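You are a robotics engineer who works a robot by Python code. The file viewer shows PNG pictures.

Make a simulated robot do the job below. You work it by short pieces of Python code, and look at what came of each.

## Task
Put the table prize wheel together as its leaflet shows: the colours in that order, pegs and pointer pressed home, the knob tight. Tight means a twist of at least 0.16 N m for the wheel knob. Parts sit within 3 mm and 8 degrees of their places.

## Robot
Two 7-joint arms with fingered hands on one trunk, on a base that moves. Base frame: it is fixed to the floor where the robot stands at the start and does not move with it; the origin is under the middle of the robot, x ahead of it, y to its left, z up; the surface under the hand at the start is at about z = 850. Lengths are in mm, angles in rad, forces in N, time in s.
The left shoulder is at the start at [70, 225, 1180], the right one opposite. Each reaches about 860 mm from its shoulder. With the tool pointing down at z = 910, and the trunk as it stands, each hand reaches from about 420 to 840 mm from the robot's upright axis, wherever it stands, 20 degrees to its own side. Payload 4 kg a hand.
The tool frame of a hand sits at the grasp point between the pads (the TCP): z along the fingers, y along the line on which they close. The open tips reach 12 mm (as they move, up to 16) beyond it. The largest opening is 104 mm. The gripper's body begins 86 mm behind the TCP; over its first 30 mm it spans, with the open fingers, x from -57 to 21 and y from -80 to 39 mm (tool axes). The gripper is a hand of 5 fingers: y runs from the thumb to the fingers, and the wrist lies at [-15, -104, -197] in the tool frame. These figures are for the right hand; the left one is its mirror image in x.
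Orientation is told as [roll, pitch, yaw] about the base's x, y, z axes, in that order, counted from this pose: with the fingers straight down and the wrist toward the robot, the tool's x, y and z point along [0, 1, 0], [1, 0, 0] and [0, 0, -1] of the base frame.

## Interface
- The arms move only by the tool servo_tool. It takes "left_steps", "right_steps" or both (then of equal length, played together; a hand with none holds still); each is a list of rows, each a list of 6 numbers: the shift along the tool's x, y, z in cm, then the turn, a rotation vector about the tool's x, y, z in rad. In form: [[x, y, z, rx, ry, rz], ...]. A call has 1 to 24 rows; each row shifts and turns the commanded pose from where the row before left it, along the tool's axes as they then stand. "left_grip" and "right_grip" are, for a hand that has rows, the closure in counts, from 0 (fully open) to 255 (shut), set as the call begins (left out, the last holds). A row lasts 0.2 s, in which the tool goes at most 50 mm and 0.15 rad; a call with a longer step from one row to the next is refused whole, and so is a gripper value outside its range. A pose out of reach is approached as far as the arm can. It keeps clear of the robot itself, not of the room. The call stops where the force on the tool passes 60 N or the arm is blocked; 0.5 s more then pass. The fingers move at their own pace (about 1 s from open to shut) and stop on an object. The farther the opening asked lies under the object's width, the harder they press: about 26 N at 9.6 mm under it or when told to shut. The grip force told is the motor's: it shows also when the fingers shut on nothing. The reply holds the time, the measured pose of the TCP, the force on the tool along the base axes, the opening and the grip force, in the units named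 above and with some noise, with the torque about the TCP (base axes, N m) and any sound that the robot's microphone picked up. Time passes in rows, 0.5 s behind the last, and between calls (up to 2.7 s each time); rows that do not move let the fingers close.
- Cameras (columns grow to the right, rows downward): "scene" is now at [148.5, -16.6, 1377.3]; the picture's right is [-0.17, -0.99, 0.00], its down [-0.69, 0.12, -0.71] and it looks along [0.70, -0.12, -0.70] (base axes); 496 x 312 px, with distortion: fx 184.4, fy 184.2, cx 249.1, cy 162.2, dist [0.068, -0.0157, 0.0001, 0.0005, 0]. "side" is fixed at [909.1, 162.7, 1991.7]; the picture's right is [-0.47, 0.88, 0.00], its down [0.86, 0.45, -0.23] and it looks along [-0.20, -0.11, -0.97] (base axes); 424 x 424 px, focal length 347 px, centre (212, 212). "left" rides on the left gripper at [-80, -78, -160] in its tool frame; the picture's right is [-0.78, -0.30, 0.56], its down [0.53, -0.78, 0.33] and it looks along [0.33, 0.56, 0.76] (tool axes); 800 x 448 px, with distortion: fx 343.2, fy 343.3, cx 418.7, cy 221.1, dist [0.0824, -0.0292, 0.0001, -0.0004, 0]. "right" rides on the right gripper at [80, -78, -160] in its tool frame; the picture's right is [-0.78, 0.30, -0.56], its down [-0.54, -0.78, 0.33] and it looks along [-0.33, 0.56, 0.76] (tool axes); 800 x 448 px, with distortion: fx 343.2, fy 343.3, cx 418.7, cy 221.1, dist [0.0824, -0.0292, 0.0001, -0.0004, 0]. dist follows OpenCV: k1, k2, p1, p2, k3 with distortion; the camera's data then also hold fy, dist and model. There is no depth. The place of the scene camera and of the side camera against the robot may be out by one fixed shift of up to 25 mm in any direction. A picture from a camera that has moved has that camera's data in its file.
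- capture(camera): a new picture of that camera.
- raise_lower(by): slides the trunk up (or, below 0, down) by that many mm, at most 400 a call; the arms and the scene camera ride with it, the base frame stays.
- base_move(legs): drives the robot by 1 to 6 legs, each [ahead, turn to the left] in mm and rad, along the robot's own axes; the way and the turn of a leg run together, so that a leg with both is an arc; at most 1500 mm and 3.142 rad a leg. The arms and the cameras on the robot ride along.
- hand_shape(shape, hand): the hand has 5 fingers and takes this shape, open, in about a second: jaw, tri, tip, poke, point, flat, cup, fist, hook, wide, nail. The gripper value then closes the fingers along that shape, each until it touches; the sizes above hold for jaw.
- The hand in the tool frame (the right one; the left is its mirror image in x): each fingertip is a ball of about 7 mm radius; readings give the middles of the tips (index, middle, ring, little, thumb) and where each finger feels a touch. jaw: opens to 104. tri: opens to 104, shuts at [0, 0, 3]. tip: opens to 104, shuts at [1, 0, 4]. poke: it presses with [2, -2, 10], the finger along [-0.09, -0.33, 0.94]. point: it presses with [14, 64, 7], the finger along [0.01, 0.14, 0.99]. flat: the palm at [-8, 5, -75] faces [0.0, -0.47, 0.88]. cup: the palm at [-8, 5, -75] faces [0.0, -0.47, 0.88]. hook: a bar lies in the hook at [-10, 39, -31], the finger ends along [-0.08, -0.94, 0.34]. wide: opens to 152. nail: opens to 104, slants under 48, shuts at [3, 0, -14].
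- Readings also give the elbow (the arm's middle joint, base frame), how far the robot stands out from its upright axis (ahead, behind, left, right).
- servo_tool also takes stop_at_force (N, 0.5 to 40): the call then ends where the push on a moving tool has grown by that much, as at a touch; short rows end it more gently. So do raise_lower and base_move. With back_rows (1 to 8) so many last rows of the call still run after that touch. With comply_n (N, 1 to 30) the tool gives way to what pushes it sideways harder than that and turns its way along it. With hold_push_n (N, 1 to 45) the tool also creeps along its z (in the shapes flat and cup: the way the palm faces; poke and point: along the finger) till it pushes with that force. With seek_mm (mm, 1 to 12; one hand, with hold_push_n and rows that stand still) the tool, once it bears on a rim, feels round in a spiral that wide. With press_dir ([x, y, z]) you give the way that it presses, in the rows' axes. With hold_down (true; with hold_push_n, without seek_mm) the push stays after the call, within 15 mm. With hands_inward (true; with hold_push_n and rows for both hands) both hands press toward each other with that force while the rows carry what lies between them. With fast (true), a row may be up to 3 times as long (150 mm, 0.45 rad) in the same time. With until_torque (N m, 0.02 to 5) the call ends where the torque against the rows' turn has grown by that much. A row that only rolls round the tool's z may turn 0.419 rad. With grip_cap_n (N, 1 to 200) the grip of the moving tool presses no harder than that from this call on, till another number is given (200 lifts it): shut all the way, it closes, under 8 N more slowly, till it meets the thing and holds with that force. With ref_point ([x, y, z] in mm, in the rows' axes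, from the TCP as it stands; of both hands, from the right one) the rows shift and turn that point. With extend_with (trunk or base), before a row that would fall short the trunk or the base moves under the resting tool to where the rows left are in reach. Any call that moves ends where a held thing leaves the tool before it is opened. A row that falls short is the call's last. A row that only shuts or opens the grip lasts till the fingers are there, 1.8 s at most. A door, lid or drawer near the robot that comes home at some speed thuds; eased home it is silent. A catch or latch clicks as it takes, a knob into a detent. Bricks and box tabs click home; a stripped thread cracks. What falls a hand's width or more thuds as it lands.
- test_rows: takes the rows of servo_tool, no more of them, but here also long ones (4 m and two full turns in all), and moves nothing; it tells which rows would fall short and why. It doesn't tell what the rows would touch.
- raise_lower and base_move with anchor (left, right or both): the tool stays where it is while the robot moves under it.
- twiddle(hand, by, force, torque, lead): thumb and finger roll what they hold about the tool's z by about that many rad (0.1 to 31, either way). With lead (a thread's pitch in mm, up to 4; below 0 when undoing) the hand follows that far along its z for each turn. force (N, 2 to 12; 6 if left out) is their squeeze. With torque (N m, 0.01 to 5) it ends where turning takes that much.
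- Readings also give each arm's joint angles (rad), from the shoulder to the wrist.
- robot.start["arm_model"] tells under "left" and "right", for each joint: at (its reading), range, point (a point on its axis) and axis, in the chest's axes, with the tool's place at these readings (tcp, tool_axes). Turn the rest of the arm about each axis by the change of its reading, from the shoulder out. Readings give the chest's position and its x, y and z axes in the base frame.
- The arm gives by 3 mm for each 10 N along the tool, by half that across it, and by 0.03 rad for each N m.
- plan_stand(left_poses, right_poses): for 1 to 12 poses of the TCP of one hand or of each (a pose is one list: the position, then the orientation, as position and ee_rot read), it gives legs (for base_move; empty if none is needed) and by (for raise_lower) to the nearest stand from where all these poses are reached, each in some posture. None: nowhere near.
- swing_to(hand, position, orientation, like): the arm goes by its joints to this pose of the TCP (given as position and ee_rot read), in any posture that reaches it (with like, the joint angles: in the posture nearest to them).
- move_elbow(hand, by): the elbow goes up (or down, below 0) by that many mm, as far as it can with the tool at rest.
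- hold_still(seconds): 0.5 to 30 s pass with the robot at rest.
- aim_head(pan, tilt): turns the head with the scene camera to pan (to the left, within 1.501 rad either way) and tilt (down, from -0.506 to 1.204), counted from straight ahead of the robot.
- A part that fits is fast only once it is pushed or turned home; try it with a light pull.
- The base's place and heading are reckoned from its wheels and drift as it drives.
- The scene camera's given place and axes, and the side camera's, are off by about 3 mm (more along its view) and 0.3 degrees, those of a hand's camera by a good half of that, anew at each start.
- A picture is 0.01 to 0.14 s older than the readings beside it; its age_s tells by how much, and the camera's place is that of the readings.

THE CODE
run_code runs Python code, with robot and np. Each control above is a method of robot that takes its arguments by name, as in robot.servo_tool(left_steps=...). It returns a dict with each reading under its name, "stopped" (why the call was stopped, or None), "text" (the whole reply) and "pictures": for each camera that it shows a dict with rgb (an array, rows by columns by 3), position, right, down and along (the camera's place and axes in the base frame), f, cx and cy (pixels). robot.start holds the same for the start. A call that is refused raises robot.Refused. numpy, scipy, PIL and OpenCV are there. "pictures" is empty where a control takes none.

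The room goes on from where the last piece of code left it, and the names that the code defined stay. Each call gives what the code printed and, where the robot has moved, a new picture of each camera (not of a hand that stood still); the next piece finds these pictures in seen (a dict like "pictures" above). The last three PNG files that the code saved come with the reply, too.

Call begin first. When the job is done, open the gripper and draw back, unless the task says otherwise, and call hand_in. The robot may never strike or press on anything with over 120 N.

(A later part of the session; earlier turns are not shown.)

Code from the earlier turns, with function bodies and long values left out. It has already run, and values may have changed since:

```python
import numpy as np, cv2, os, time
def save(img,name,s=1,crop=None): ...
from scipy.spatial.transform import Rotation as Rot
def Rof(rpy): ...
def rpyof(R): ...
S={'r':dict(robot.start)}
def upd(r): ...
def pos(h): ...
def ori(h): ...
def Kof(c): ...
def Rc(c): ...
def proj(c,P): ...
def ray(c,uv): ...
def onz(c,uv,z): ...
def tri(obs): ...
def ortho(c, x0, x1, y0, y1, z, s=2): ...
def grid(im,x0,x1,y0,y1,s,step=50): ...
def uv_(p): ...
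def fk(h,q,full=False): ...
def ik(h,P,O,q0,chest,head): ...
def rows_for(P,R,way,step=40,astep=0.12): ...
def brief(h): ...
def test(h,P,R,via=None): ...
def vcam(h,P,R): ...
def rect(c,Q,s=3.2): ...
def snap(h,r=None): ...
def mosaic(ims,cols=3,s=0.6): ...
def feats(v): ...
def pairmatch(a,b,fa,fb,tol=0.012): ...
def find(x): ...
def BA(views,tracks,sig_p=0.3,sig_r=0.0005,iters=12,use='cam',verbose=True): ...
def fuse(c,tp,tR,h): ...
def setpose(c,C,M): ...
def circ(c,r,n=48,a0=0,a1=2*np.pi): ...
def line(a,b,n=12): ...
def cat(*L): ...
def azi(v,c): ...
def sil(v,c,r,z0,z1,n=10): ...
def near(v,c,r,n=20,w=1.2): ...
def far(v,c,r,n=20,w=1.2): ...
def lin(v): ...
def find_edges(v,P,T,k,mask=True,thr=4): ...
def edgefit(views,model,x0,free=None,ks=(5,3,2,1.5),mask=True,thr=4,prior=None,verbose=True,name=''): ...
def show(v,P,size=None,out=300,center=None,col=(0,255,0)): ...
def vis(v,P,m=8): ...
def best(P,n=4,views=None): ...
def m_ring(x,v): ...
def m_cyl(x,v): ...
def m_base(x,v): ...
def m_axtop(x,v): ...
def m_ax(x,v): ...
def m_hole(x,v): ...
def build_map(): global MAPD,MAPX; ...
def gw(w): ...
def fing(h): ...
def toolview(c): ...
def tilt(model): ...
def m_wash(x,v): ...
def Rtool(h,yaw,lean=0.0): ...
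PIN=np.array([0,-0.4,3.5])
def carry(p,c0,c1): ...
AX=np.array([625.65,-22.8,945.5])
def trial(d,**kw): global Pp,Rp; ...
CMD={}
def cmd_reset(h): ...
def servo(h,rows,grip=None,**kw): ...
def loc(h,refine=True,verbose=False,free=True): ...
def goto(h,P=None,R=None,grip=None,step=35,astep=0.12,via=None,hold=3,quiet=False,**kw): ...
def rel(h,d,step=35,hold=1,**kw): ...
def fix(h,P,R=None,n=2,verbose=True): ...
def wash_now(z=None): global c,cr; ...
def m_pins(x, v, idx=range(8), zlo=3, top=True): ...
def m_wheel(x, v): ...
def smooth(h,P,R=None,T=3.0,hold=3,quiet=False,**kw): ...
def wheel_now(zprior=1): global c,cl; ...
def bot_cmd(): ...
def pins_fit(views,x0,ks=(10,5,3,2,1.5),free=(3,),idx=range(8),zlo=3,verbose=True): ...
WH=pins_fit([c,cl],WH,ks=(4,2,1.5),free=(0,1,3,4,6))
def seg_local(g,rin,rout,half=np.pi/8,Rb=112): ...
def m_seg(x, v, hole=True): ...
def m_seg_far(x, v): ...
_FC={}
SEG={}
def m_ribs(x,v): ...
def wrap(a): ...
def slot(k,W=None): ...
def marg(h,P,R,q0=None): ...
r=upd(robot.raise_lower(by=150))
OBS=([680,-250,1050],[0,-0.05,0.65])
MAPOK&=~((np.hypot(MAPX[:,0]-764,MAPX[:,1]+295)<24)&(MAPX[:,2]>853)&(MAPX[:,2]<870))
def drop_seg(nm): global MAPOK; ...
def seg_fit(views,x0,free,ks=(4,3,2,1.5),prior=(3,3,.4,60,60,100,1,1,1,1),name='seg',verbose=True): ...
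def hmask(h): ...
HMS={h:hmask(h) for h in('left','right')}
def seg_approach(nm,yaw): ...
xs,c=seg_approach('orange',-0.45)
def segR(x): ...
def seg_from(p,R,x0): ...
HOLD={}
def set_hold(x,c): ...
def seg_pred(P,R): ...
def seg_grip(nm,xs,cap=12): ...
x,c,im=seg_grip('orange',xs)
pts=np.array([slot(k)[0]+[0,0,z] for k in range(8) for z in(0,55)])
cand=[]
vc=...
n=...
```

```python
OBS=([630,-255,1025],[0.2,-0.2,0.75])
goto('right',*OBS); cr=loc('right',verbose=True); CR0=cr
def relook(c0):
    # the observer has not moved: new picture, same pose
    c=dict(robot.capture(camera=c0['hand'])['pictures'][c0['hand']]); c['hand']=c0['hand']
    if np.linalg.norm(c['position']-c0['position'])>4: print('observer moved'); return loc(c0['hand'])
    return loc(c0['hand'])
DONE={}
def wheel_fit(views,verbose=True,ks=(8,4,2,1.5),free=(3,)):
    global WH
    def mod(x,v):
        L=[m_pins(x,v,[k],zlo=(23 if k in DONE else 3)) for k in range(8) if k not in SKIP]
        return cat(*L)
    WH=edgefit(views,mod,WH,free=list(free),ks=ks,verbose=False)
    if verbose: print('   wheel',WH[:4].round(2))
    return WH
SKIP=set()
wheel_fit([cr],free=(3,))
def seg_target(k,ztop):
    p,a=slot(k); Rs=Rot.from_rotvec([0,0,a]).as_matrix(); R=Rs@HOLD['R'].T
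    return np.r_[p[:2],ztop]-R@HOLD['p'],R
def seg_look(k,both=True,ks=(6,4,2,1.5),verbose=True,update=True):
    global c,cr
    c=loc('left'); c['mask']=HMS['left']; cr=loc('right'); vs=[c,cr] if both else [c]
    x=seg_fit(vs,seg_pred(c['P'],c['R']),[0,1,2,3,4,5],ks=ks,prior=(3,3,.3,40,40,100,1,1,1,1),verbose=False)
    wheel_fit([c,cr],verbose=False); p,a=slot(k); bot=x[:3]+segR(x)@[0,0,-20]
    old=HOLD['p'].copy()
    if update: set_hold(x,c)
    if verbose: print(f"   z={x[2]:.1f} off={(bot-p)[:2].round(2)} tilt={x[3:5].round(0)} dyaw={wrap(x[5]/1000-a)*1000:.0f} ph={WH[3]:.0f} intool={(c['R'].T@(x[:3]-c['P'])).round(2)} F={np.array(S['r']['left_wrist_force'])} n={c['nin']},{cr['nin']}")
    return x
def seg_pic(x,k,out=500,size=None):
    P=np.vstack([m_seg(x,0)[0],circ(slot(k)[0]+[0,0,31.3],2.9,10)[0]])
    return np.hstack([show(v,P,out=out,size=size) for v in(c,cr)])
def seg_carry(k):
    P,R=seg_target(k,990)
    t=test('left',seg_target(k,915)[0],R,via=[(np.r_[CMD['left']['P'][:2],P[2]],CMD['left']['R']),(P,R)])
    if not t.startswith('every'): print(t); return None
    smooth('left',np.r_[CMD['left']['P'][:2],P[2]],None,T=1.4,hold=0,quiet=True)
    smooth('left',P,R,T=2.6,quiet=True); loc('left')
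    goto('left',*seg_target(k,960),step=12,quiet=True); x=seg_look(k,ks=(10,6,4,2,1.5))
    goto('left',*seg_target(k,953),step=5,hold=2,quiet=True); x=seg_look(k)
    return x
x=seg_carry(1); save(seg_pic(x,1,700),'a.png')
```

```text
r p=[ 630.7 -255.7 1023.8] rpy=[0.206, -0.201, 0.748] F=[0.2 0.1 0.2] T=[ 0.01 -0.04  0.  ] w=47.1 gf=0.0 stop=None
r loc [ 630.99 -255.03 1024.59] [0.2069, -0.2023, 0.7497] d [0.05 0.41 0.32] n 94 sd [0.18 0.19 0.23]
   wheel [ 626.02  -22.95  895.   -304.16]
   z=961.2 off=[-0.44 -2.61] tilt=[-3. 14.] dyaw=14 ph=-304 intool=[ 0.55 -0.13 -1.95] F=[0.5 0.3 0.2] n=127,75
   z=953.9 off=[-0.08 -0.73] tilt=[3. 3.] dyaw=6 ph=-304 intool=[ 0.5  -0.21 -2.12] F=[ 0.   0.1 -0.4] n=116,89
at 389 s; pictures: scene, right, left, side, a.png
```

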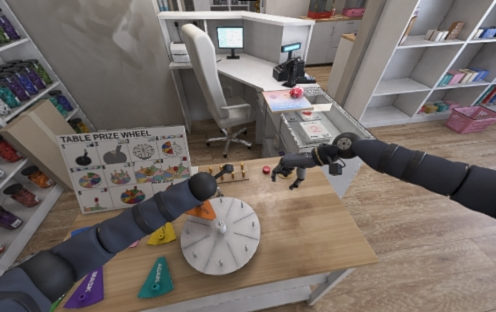

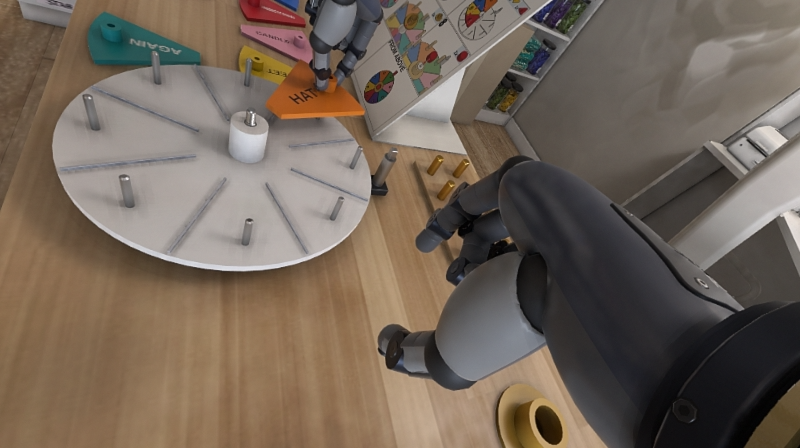

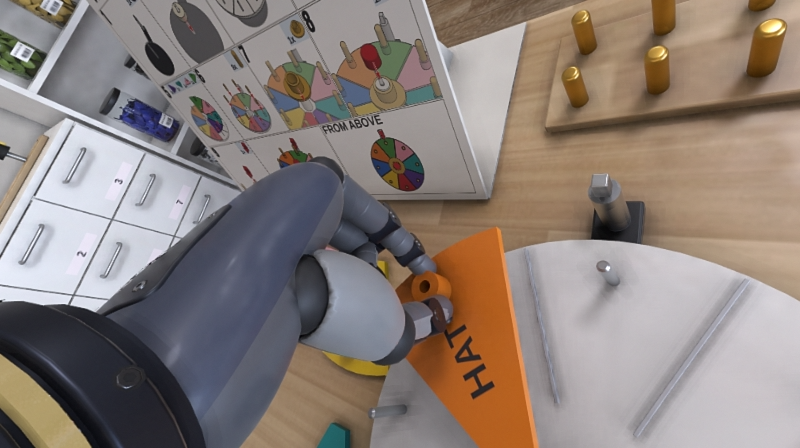

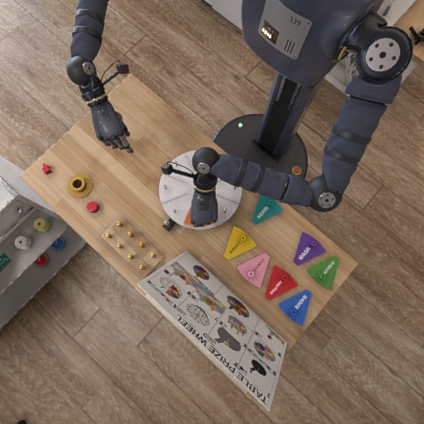

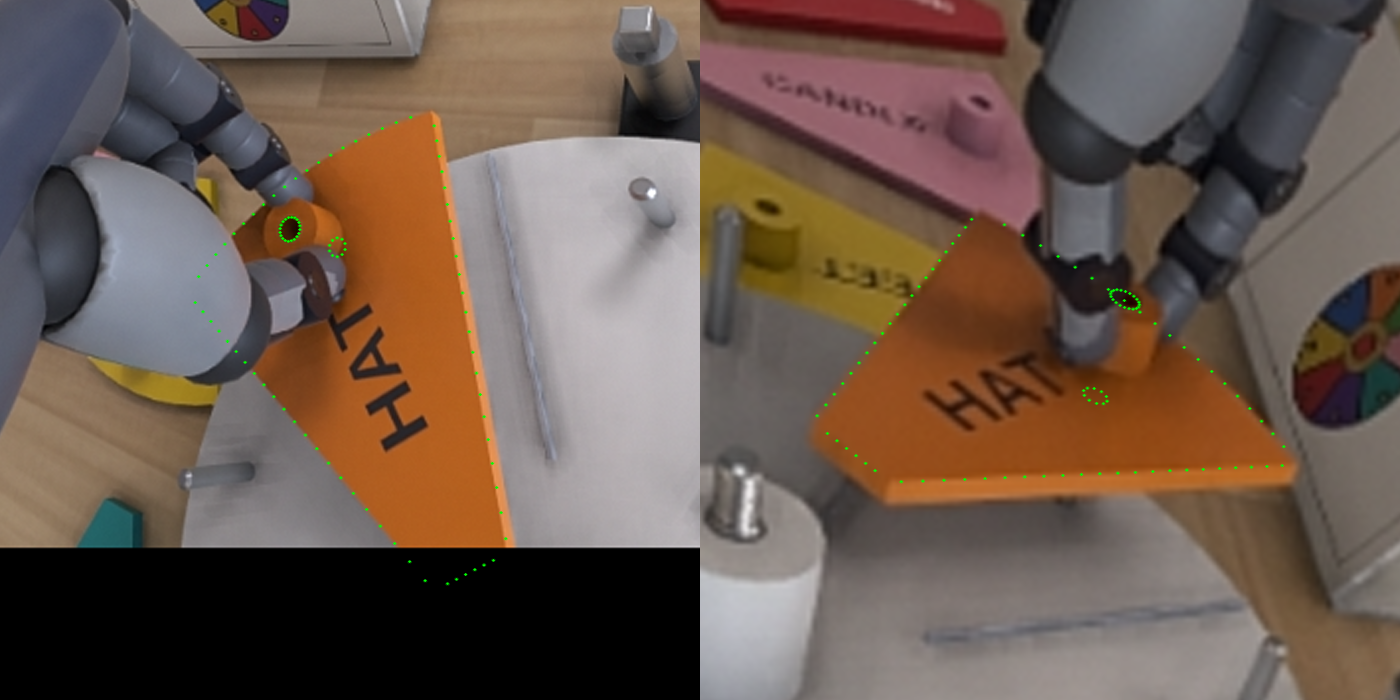

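```python
def seg_insert(k):
    global x
    for i in range(4):
        goto('left',*seg_target(k,949.5+0.6*(i%2)),step=3,hold=1,quiet=True); x=seg_look(k)
        P,R=seg_target(k,949.5)
        if np.linalg.norm((CMD['left']['P']-P)[:2])<0.3 and np.linalg.norm((c['P']-P)[:2])<0.8: break
    p0=HOLD['p'].copy()
    for z in (943,934,922):
        P,R=seg_target(k,z) if z>940 else (np.r_[CMD['left']['P'][:2],z+CMD['left']['P'][2]-zl],CMD['left']['R']); zl=z
        r=goto('left',P,R,step=2,hold=1,stop_at_force=2.5,quiet=True); x=seg_look(k,update=False)
        if r['stopped'] or abs(x[2]-z)>1.8 or np.abs(x[3:5]).max()>50: print('   !! not going in'); return False
    return True
ok=seg_insert(1); save(seg_pic(x,1,600),'a.png')
```

```text
z=950.2 off=[ 0.15 -0.03] tilt=[-5.  3.] dyaw=-6 ph=-304 intool=[ 0.51 -0.14 -1.99] F=[-0.1  0.5 -0.3] n=94,85
   z=943.7 off=[-1.02 -0.14] tilt=[-12.  -3.] dyaw=-10 ph=-301 intool=[ 0.57 -0.12 -1.92] F=[ 0.7 -0.1 -0.6] n=93,76
   z=934.1 off=[ 0.13 -0.31] tilt=[2. 2.] dyaw=-5 ph=-297 intool=[ 0.47 -0.24 -2.16] F=[ 0.8 -0.5 -1.6] n=96,72
   z=923.9 off=[-0.46  0.04] tilt=[  0. -10.] dyaw=-16 ph=-294 intool=[ 0.89 -0.35 -1.72] F=[ 0.8  0.2 -0.4] n=89,77
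   !! not going in
at 395 s; pictures: scene, left, side, a.png
```

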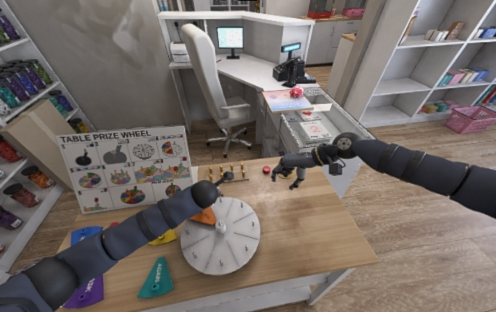

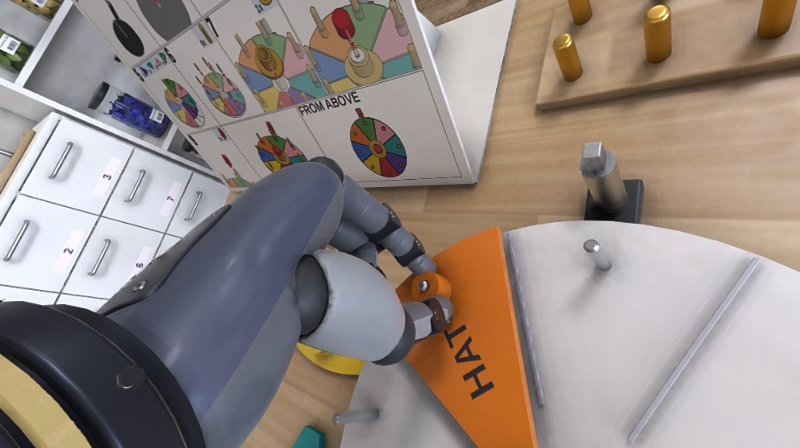

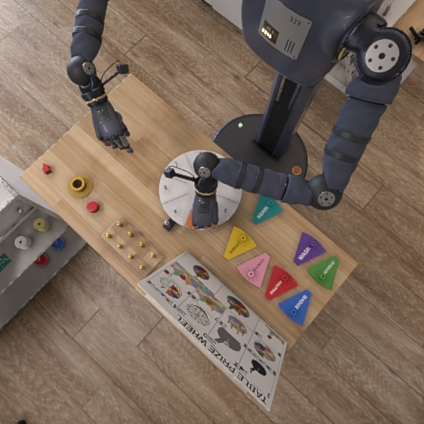

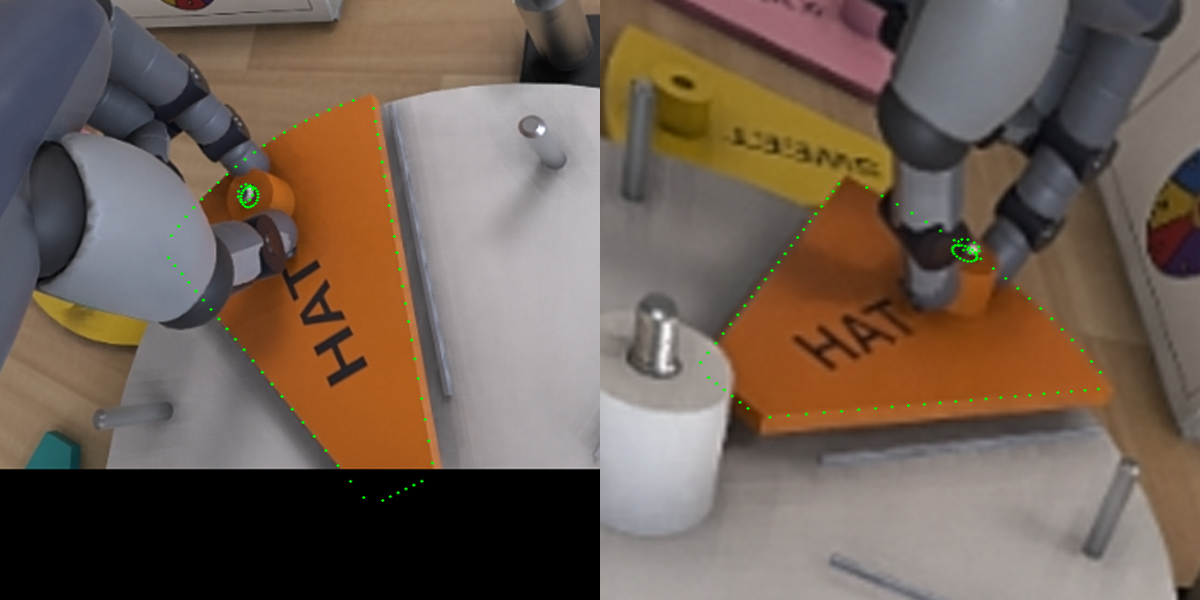

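```python
def seg_seat(k):
    global x
    for z in (920,918.5):
        set_hold(x,c); P,R=seg_target(k,z)
        Rz=Rot.from_rotvec([0,0,-wrap(x[5]/1000-slot(k)[1])]).as_matrix()
        r=goto('left',P,Rz@CMD['left']['R'],step=2,hold=1,stop_at_force=2.5,quiet=True); x=seg_look(k,update=False)
        if abs(wrap(x[5]/1000-slot(k)[1]))<0.005 or r['stopped']: break
    r=goto('left',CMD['left']['P']+[0,0,913.5-x[2]],None,step=1,hold=1,stop_at_force=2.5,quiet=True); x=seg_look(k,update=False)
    return x
x=seg_seat(1); print(fing('left')); save(seg_pic(x,1,600),'a.png')
```

```text
z=920.6 off=[0.57 0.35] tilt=[5. 4.] dyaw=-7 ph=-291 intool=[ 0.48 -0.17 -1.91] F=[ 0.1  0.1 -1. ] n=75,76
   z=920.6 off=[-0.22  0.45] tilt=[ 2. 15.] dyaw=2 ph=-290 intool=[ 0.23  0.08 -1.95] F=[0.1 0.1 0. ] n=71,71
   z=913.2 off=[-0.74  0.35] tilt=[15. 36.] dyaw=14 ph=-285 intool=[ 0.17 -0.16 -2.67] F=[ 0.5 -0.1  1.6] n=77,75
tips=[[-0.4, 11.8, 4.6], [8.1, -2.6, -58.5], [24.3, -3.6, -66.2], [37.1, -5.4, -71.2], [-0.4, -13.9, 3.1]] touch=[[-0.8, 7.6, 4.0], None, None, None, [0.1, -9.0, 2.8]]
at 398 s; pictures: scene, left, side, a.png
```

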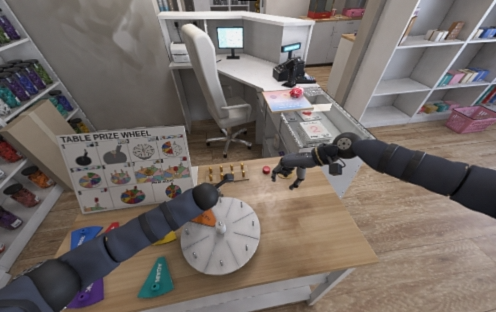

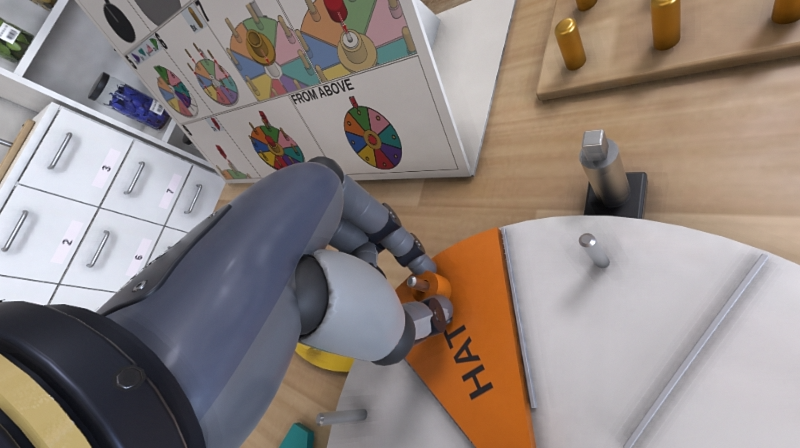

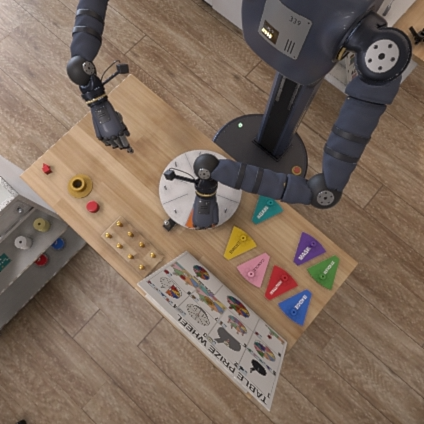

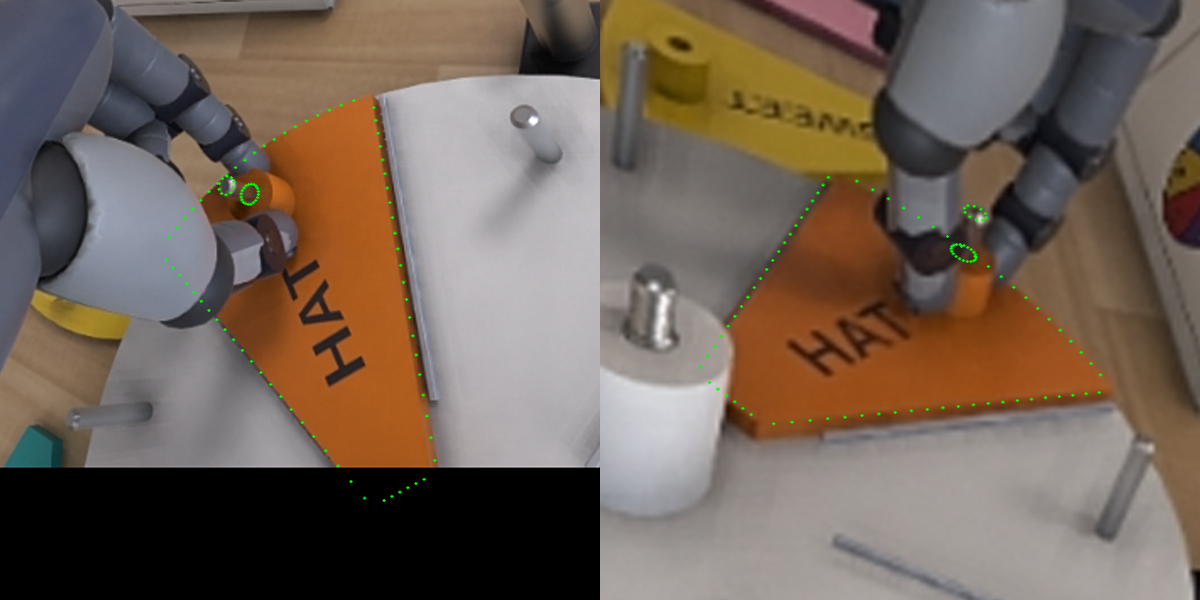

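```python
def m_seg_top(x,v):
    P,T=m_seg_far(x,v); return P[:-20],T[:-20]
def seg_check(k,views,verbose=True):
    p,a=slot(k); x0=np.r_[p[:2],915,0,0,a*1000,1.68,28,132.93,391.6]; _FC.clear()
    def mod(x,v):
        P,T=m_seg_top(x,v); return cat((P,T),far(v,x[:3],9,10,1.2))
    x=edgefit(views,mod,x0,free=[0,1,2,3,4,5],ks=(4,3,2,1.5),prior=(.5,.5,2,40,40,60,1,1,1,1),verbose=False)
    if verbose: print(f'   slot {k}: z={x[2]:.2f} off={(x[:2]-p[:2]).round(2)} tilt={x[3:5].round(0)} dyaw={wrap(x[5]/1000-a)*1000:.0f}')
    return x
def seg_release(nm,k):
    global c,cr
    r=servo('left',[[0]*6]*2,gw(32)); rel('left',[0,0,12],step=4,hold=0,quiet=True); rel('left',[0,0,60],step=15,quiet=True); DONE[k]=nm
    c=loc('left'); c['mask']=HMS['left']; cr=loc('right'); wheel_fit([c,cr],ks=(12,8,4,2,1.5)); x=seg_check(k,[c,cr]); return x
x=seg_release('orange',1); save(seg_pic(x,1,700),'a.png')
```

```text
wheel [ 626.02  -22.95  895.   -282.3 ]
   slot 1: z=913.61 off=[-0.99  1.14] tilt=[11.  9.] dyaw=13
at 402 s; pictures: scene, left, side, a.png
```

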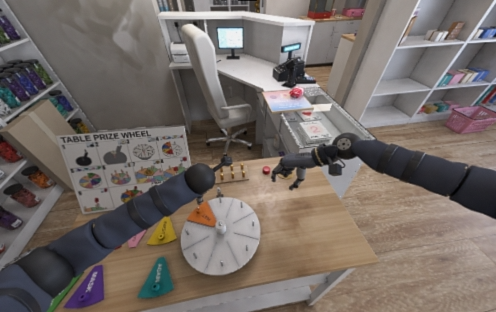

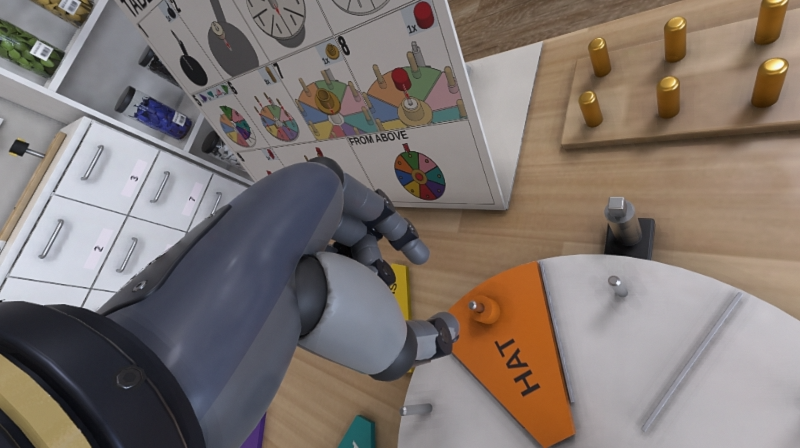

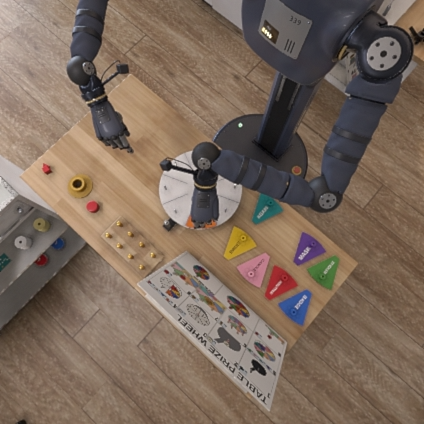

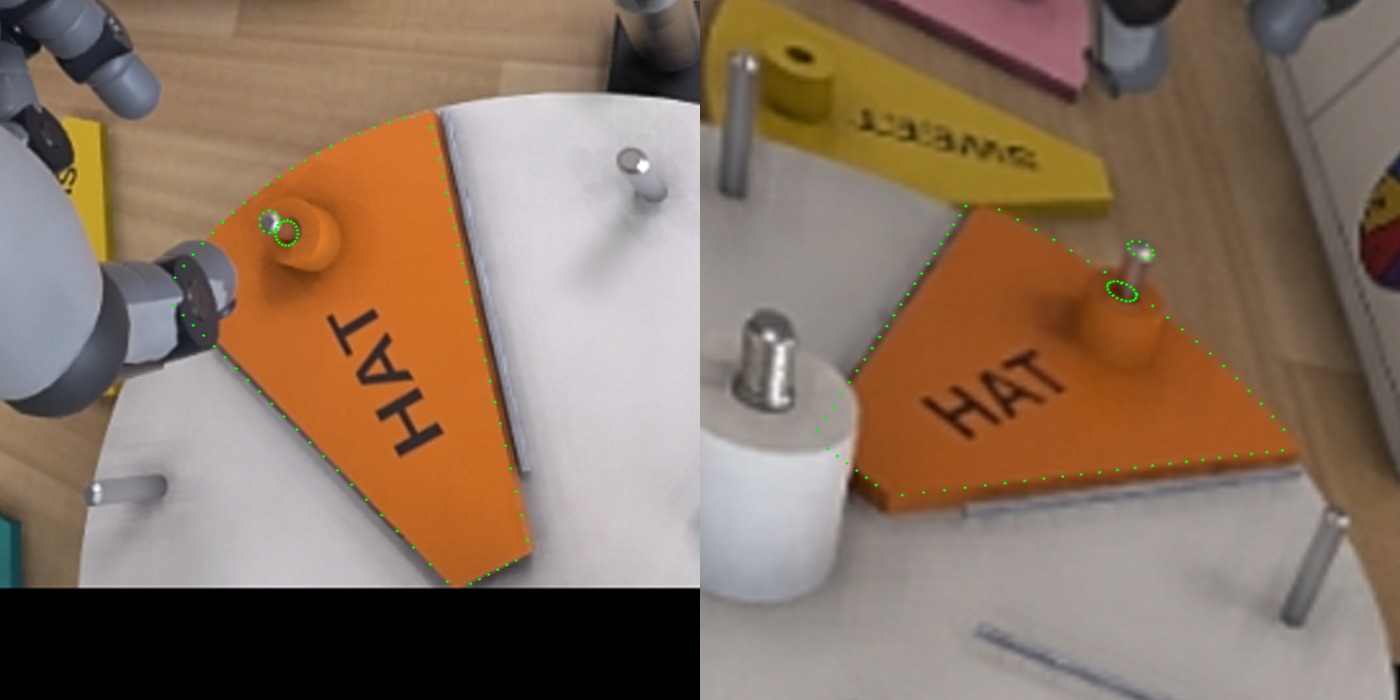

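```python
def seg_pick(nm,yaw,cap=12):
    global x,c
    o=seg_approach(nm,yaw)
    if o is None: return None
    xs,c=o
    if c['P'][2]>869.7: goto('left',CMD['left']['P']-[0,0,min(c['P'][2],CMD['left']['P'][2]+0.5)-869.2],hold=1,stop_at_force=3,quiet=True)
    x,c,im=seg_grip(nm,xs,cap); return im
im=seg_pick('blue',-1.25); save(im,'a.png')
```

```text
blue [ 837.38  413.17  870.45    0.      0.   -253.05    1.68   28.    132.93  391.6 ] views 1 n 57 med 0.1
l p=[837.  413.1 869.4] rpy=[0.002, 0.002, -1.249] F=[ 0.7  0.  -0.2] T=[ 0.   -0.02 -0.01] w=32.0 gf=0.0 stop=None boss off pinch [-0.36  0.24 -0.31] tips=[[0.8, 23.0, 3.2], [8.7, -3.4, -46.7], [25.1, -7.1, -56.3], [37.0, -8.7, -62.5], [0.2, -24.2, 3.2]] touch=None
l p=[837.2 412.9 869.9] rpy=[0.002, 0.002, -1.249] F=[-0.2 -0.9  0.2] T=[-0.02 -0.01  0.  ] w=13.2 gf=11.7 stop=None tips=[[-0.9, 13.8, 4.0], [9.7, -2.8, -55.3], [25.2, -5.0, -64.2], [36.2, -6.9, -68.2], [-0.1, -12.7, 2.7]] touch=[[-0.1, 7.9, 3.5], None, None, None, [-0.4, -7.0, 2.9]]
Traceback (most recent call last):
  File "code50", line 13, in seg_grip
    xg=seg_fit([cg],xs,[0,1,3,4,5],ks=(12,8,4,3,2,1.5),name='gripped'); set_hold(xg,cg); print('in tool',HOLD['p'])
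  File "code49", line 13, in seg_fit
    _FC.clear(); return edgefit(views,m_seg_far,x0,free=free,ks=ks,prior=prior,name=name,verbose=verbose)
                        ~~~~~~~^^^^^^^^^^^^^^^^^^^^^^^^^^^^^^^^^^^^^^^^^^^^^^^^^^^^^^^^^^^^^^^^^^^^^^^^^^
  File "code16", line 47, in edgefit
    r=least_squares(res,x[free],loss='cauchy',f_scale=max(0.3,k/5),diff_step=None,x_scale=1.0); x[free]=r.x
  File "code16", line 44, in res
    r=[(((proj(v,model(xx,v)[0])-q)*n).sum(1)*w)[ok] for v,q,n,ok,w in D]
          ~~~~~~~~~~~~~~~~~~~~~~^~
ValueError: operands could not be broadcast together with shapes (68,2) (62,2)
at 412 s; pictures: scene, left, side
```

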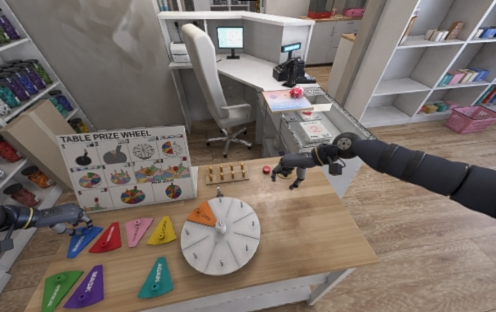

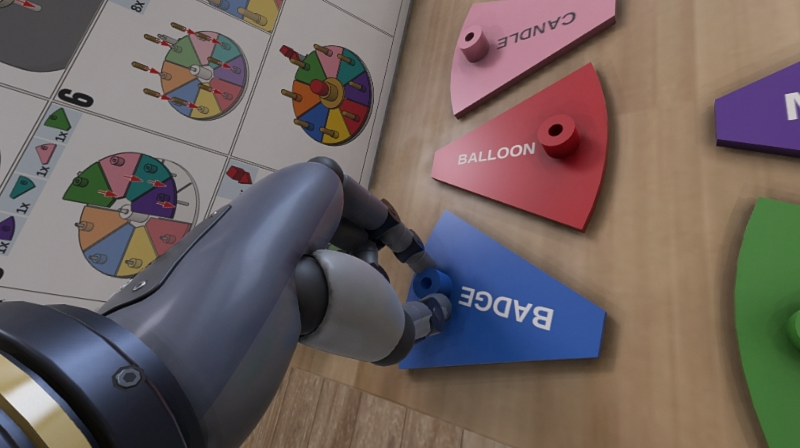

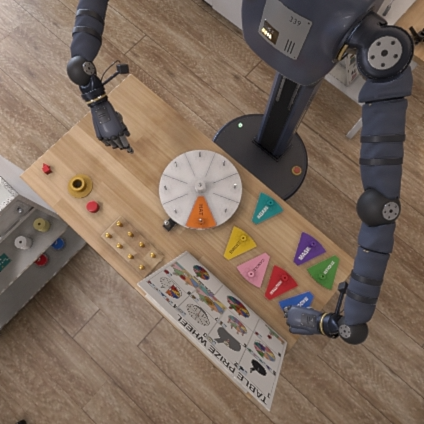

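```python
def m_seg_far(x,v):
    P,T=m_seg(x,v); key=id(v)
    if key not in _FC:
        R=Rot.from_rotvec([0,0,x[5]/1000]).as_matrix(); N=seg_local(x[6],x[7],x[8],x[9]/1000)[2]@R.T
        _FC[key]=np.r_[((v['position']-P[:70])*N).sum(1)<10,np.ones(20,bool)]
    return P[_FC[key]],T[_FC[key]]
def seg_scan(v,x0,span=300):
    # coarse search over yaw for the strongest outline
    bestv=None
    for dy in np.arange(-span,span+1,15):
        x=np.array(x0,float); x[5]+=dy; P,T=m_seg(x,v,hole=False); q,n,ok,b=find_edges(v,P,T,2)
        s=np.minimum(b,25)[ok].sum()
        if bestv is None or s>bestv[0]: bestv=(s,x)
    return bestv[1]
def seg_grip(nm,xs,cap=12,close=True):
    if close: r=servo('left',[[0]*6]*5,255,grip_cap_n=cap); print(brief('left'),fing('left'))
    drop_seg(nm); cg=loc('left'); cg['mask']=HMS['left']
    xg=seg_fit([cg],seg_scan(cg,xs),[0,1,3,4,5],ks=(5,4,3,2,1.5),name='gripped'); set_hold(xg,cg); print('in tool',HOLD['p'])
    rel('left',[0,0,20],step=5,hold=2,quiet=True); c=loc('left'); c['mask']=HMS['left']
    x=seg_fit([c],seg_pred(c['P'],c['R']),[0,1,2,3,4,5],ks=(8,4,3,2,1.5),name='lifted'); set_hold(x,c); print('in tool',HOLD['p'],brief('left'),fing('left'))
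    return x,c,np.hstack([show(cg,m_seg(xg,0)[0],out=500),show(c,m_seg(x,0)[0],out=500)])
x,c,im=seg_grip('blue',SEG['blue'],close=False); save(im,'a.png')
```

```text
gripped [ 837.99  411.09  870.45   53.44   39.48 -390.93    1.68   28.    132.93  391.6 ] views 1 n 68 med 0.07
in tool [-0.625  1.498 -0.769]
lifted [ 837.7   411.41  892.59   37.97  -56.74 -397.45    1.68   28.    132.93  391.6 ] views 1 n 73 med 0.09
in tool [-1.685  0.631 -2.956] l p=[840.  413.1 890.1] rpy=[-0.003, -0.006, -1.248] F=[0.4 0.1 0.6] T=[-0.05  0.   -0.01] w=13.2 gf=11.8 stop=None tips=[[-0.9, 13.8, 4.0], [7.8, -2.5, -57.9], [25.4, -5.4, -65.1], [37.1, -4.9, -69.7], [-0.1, -12.7, 2.7]] touch=[[-0.7, 9.6, 4.5], None, None, None, [0.0, -7.3, 2.9]]
at 413 s; pictures: scene, left, side, a.png
```

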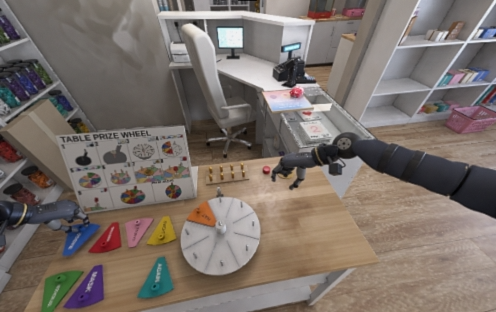

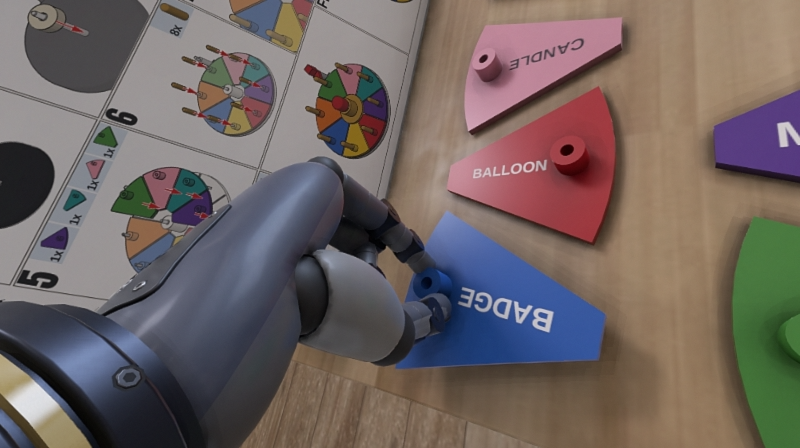

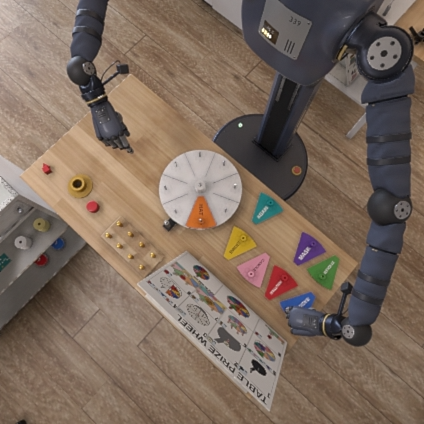

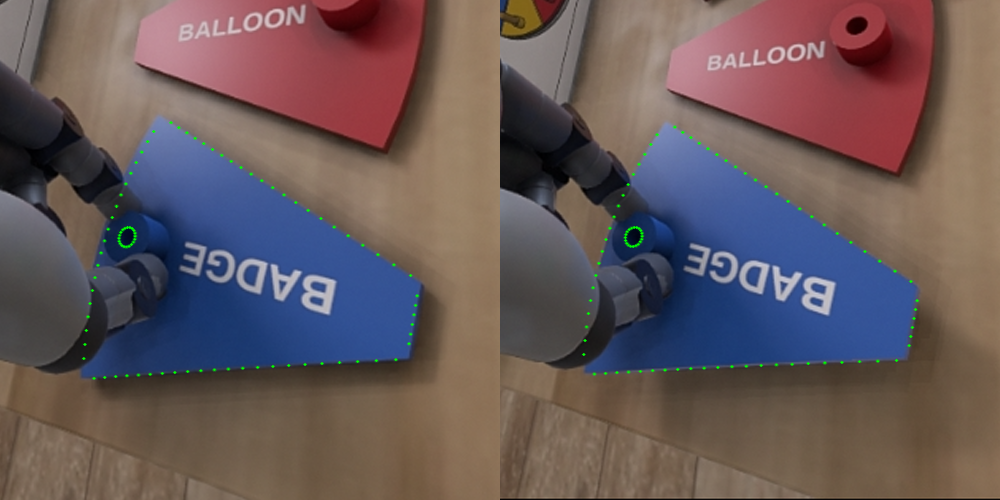

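```python
for i in range(3):
    upd(robot.hold_still(seconds=2)); c=loc('left'); c['mask']=HMS['left']
    x=seg_fit([c],seg_pred(c['P'],c['R']),[0,1,2,3,4,5],ks=(8,4,3,2,1.5),name='held'); set_hold(x,c); print(HOLD['p'])
```

```text
held [ 836.61  411.56  892.7    35.46  -52.12 -343.41    1.68   28.    132.93  391.6 ] views 1 n 74 med 0.1
[-2.483  0.352 -3.198]
held [ 837.19  411.64  892.63   37.52  -59.23 -388.22    1.68   28.    132.93  391.6 ] views 1 n 55 med 0.07
[-1.91   0.502 -3.144]
held [ 837.05  411.6   892.58   36.62  -57.51 -371.57    1.68   28.    132.93  391.6 ] views 1 n 74 med 0.07
[-2.099  0.456 -3.132]
at 419 s; pictures: scene, side
```

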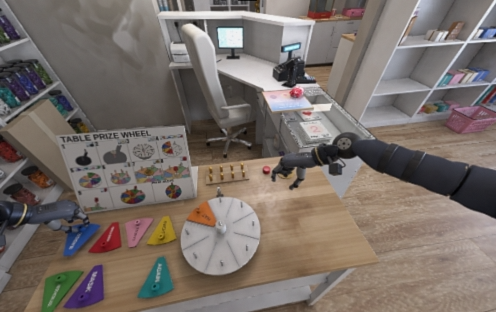

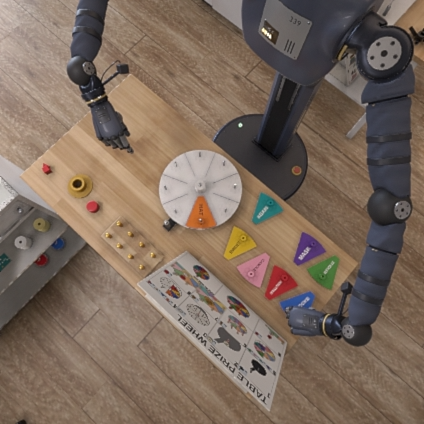

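```python
x=seg_carry(2); save(seg_pic(x,2,600),'a.png'); print(S['r']['left_joint angles'])
```

```text
z=957.8 off=[-0.59  3.25] tilt=[ 17. -18.] dyaw=10 ph=-286 intool=[-1.03  0.75 -1.09] F=[-0.1  0.3 -0.2] n=258,94
   z=953.9 off=[-0.13 -0.06] tilt=[0. 3.] dyaw=-6 ph=-286 intool=[-1.16  0.63 -1.37] F=[ 0.1 -0.1 -1. ] n=238,91
[0.698, 0.606, -1.213, 2.063, 0.218, -1.819, 1.815]
at 428 s; pictures: scene, left, side, a.png
```

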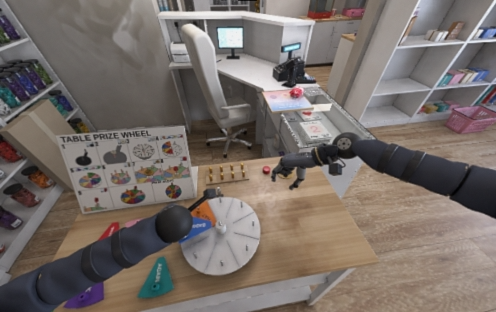

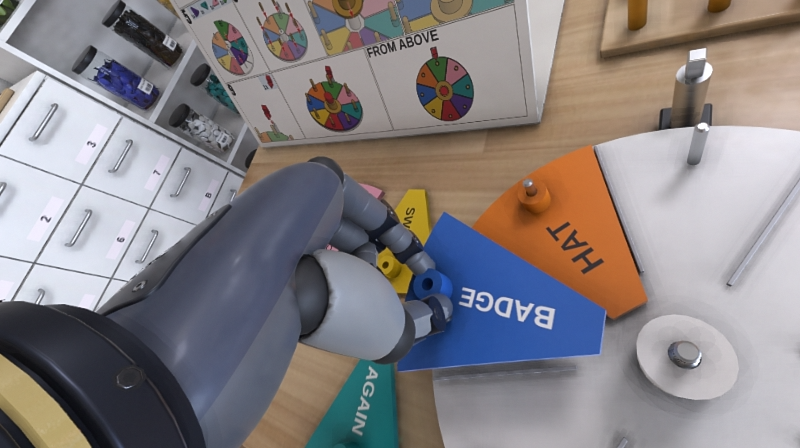

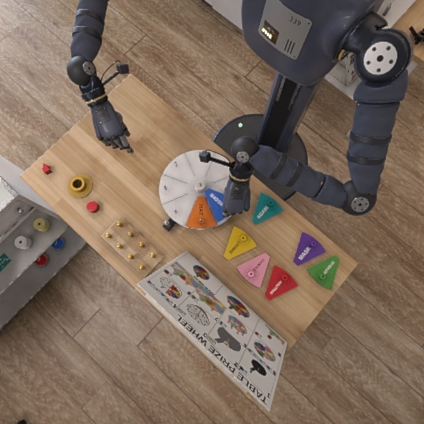

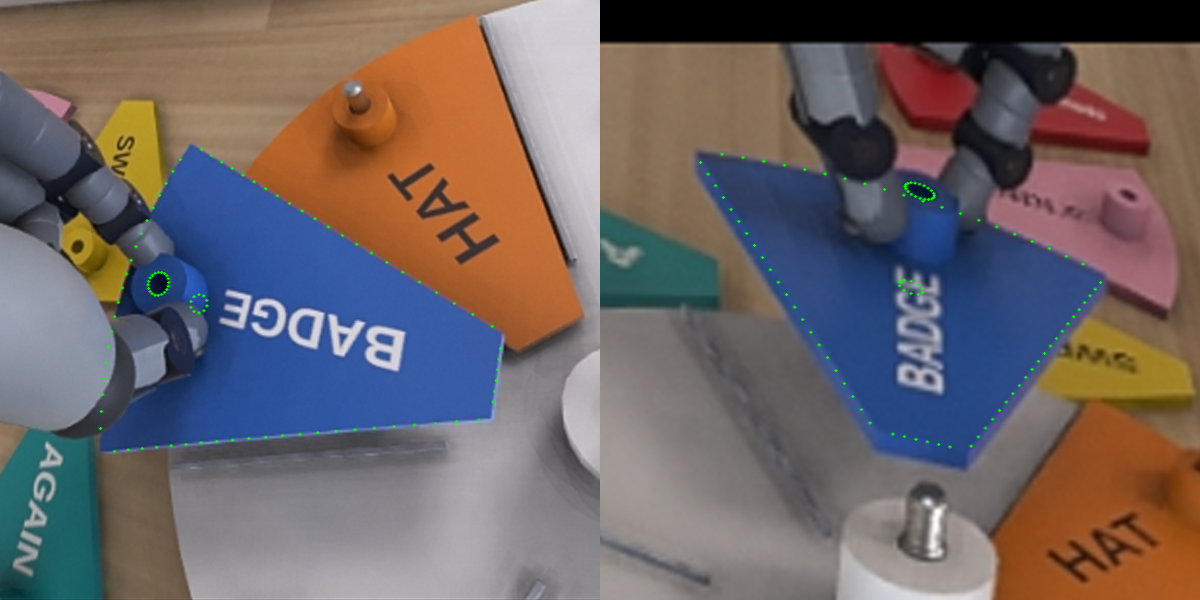

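```python
def seg_insert(k):
    global x
    for i in range(4):
        goto('left',*seg_target(k,949.5+0.6*(i%2)),step=3,hold=1,quiet=True); x=seg_look(k)
        P,R=seg_target(k,949.5)
        if np.linalg.norm((CMD['left']['P']-P)[:2])<0.35 and np.linalg.norm((c['P']-P)[:2])<0.8: break
    for z in (943,935,925):
        P,R=seg_target(k,z)
        if z<940: R=CMD['left']['R']
        r=goto('left',P,R,step=2,hold=1,stop_at_force=2.5,quiet=True); x=seg_look(k,update=False)
        if r['stopped'] or abs(x[2]-z)>2.8 or np.abs(x[3:5]).max()>50: print('   !! not going in'); return False
    return True
def seg_seat(k):
    global x
    for z in (923,920,918.5):
        set_hold(x,c); P,R=seg_target(k,z); dy=wrap(x[5]/1000-slot(k)[1])
        Rz=Rot.from_rotvec([0,0,-0.8*dy]).as_matrix()
        r=goto('left',P,Rz@CMD['left']['R'],step=2,hold=1,stop_at_force=2.5,quiet=True); x=seg_look(k,update=False)
        if (abs(wrap(x[5]/1000-slot(k)[1]))<0.006 and z<921) or r['stopped']: break
    r=goto('left',CMD['left']['P']+[0,0,914.0-x[2]],None,step=1,hold=1,stop_at_force=2.5,quiet=True); x=seg_look(k,update=False)
    return x
if seg_insert(2): x=seg_seat(2)
save(seg_pic(x,2,600),'a.png')
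```

```text
z=948.9 off=[-0.59 -0.99] tilt=[-2.  3.] dyaw=-7 ph=-285 intool=[-1.18  0.58 -1.46] F=[-0.7 -1.3  0.2] n=218,93
   z=949.5 off=[-0.14  0.41] tilt=[2. 2.] dyaw=3 ph=-285 intool=[-1.23  0.54 -1.47] F=[-0.1 -0.4 -0.5] n=226,94
   z=942.7 off=[-0.53 -0.27] tilt=[11. 10.] dyaw=-44 ph=-286 intool=[-0.76  0.68 -1.57] F=[ 0.3 -0.2 -0.1] n=224,88
   z=935.3 off=[-0.73  0.68] tilt=[-1. 28.] dyaw=9 ph=-284 intool=[-0.92  0.7  -1.69] F=[-0.2 -0.3  0. ] n=184,90
   z=925.5 off=[-0.97  0.67] tilt=[-22.  11.] dyaw=-39 ph=-279 intool=[-0.95  0.47 -2.35] F=[ 0.5  0.1 -0.7] n=161,90
   z=924.2 off=[-0.95  0.02] tilt=[-87.  37.] dyaw=-13 ph=-280 intool=[ 0.02  0.84 -4.17] F=[ 0.1 -0.8 -0.3] n=132,87
   z=923.1 off=[-1.69 -1.16] tilt=[-166.   93.] dyaw=-2 ph=-292 intool=[ 0.25  1.45 -7.  ] F=[0.  0.6 1.1] n=120,89
l p=[657.3  85.5 911.3] rpy=[-0.083, 0.007, 0.442] F=[0.  0.4 1.7] T=[ 0.    0.   -0.01] w=12.4 gf=11.7 stop=stopped in row 9 (left hand): the force on the tool changed by as much as was asked; the commanded pose now lies on the row's line, as far along as the tool got
   z=914.8 off=[-1.67 -1.71] tilt=[-99.  15.] dyaw=7 ph=-292 intool=[-0.34  0.08 -4.18] F=[0.  0.4 1.7] n=101,89
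at 437 s; pictures: scene, left, side, a.png
```

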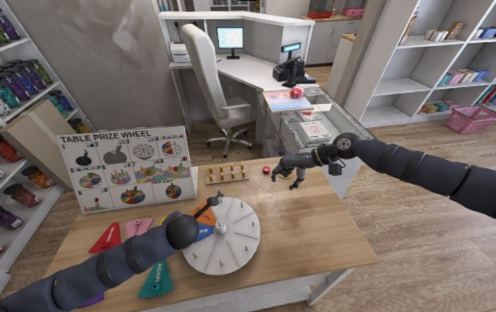

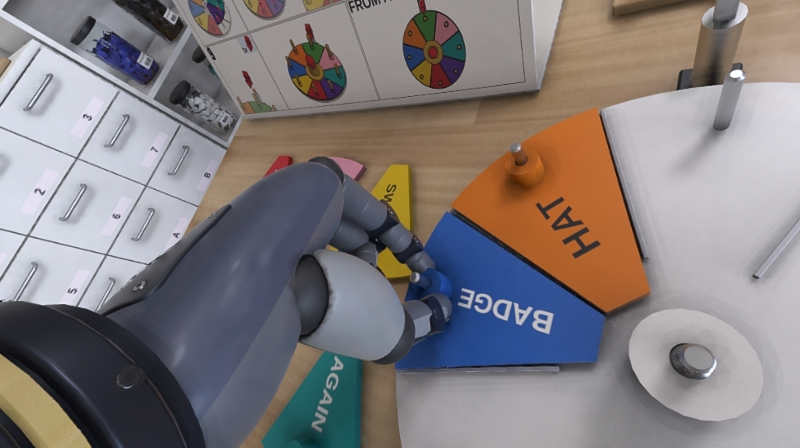

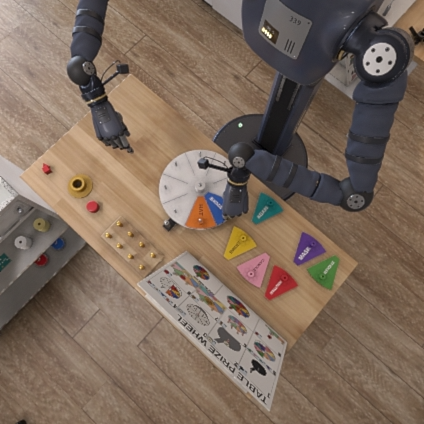

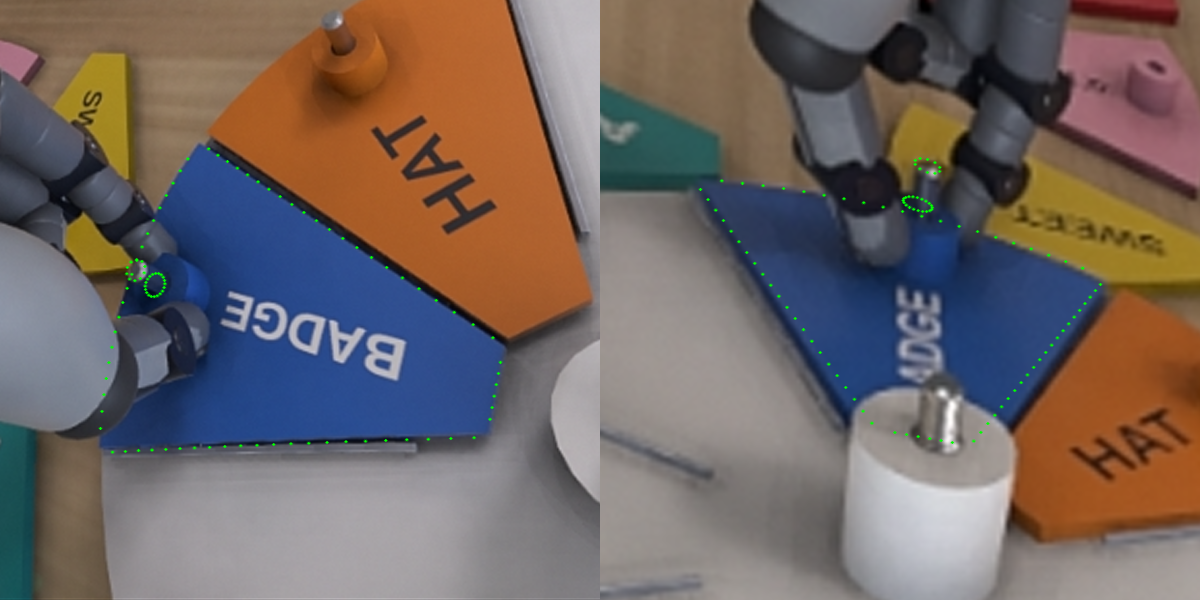

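```python
x=seg_release('blue',2); x1=seg_check(1,[c,cr])
P=np.vstack([m_seg(x,0)[0],m_seg(x1,0)[0]])
save(np.hstack([show(v,P,out=700,size=s,col=None) for v,s in((c,280),(cr,200))]),'a.png')
```

```text
wheel [ 626.02  -22.95  895.   -298.44]
   slot 2: z=913.46 off=[ 2.25 -1.49] tilt=[5. 6.] dyaw=-8
   slot 1: z=914.23 off=[-0.53 -0.55] tilt=[ 3. 16.] dyaw=-2
at 441 s; pictures: scene, left, side, a.png
```

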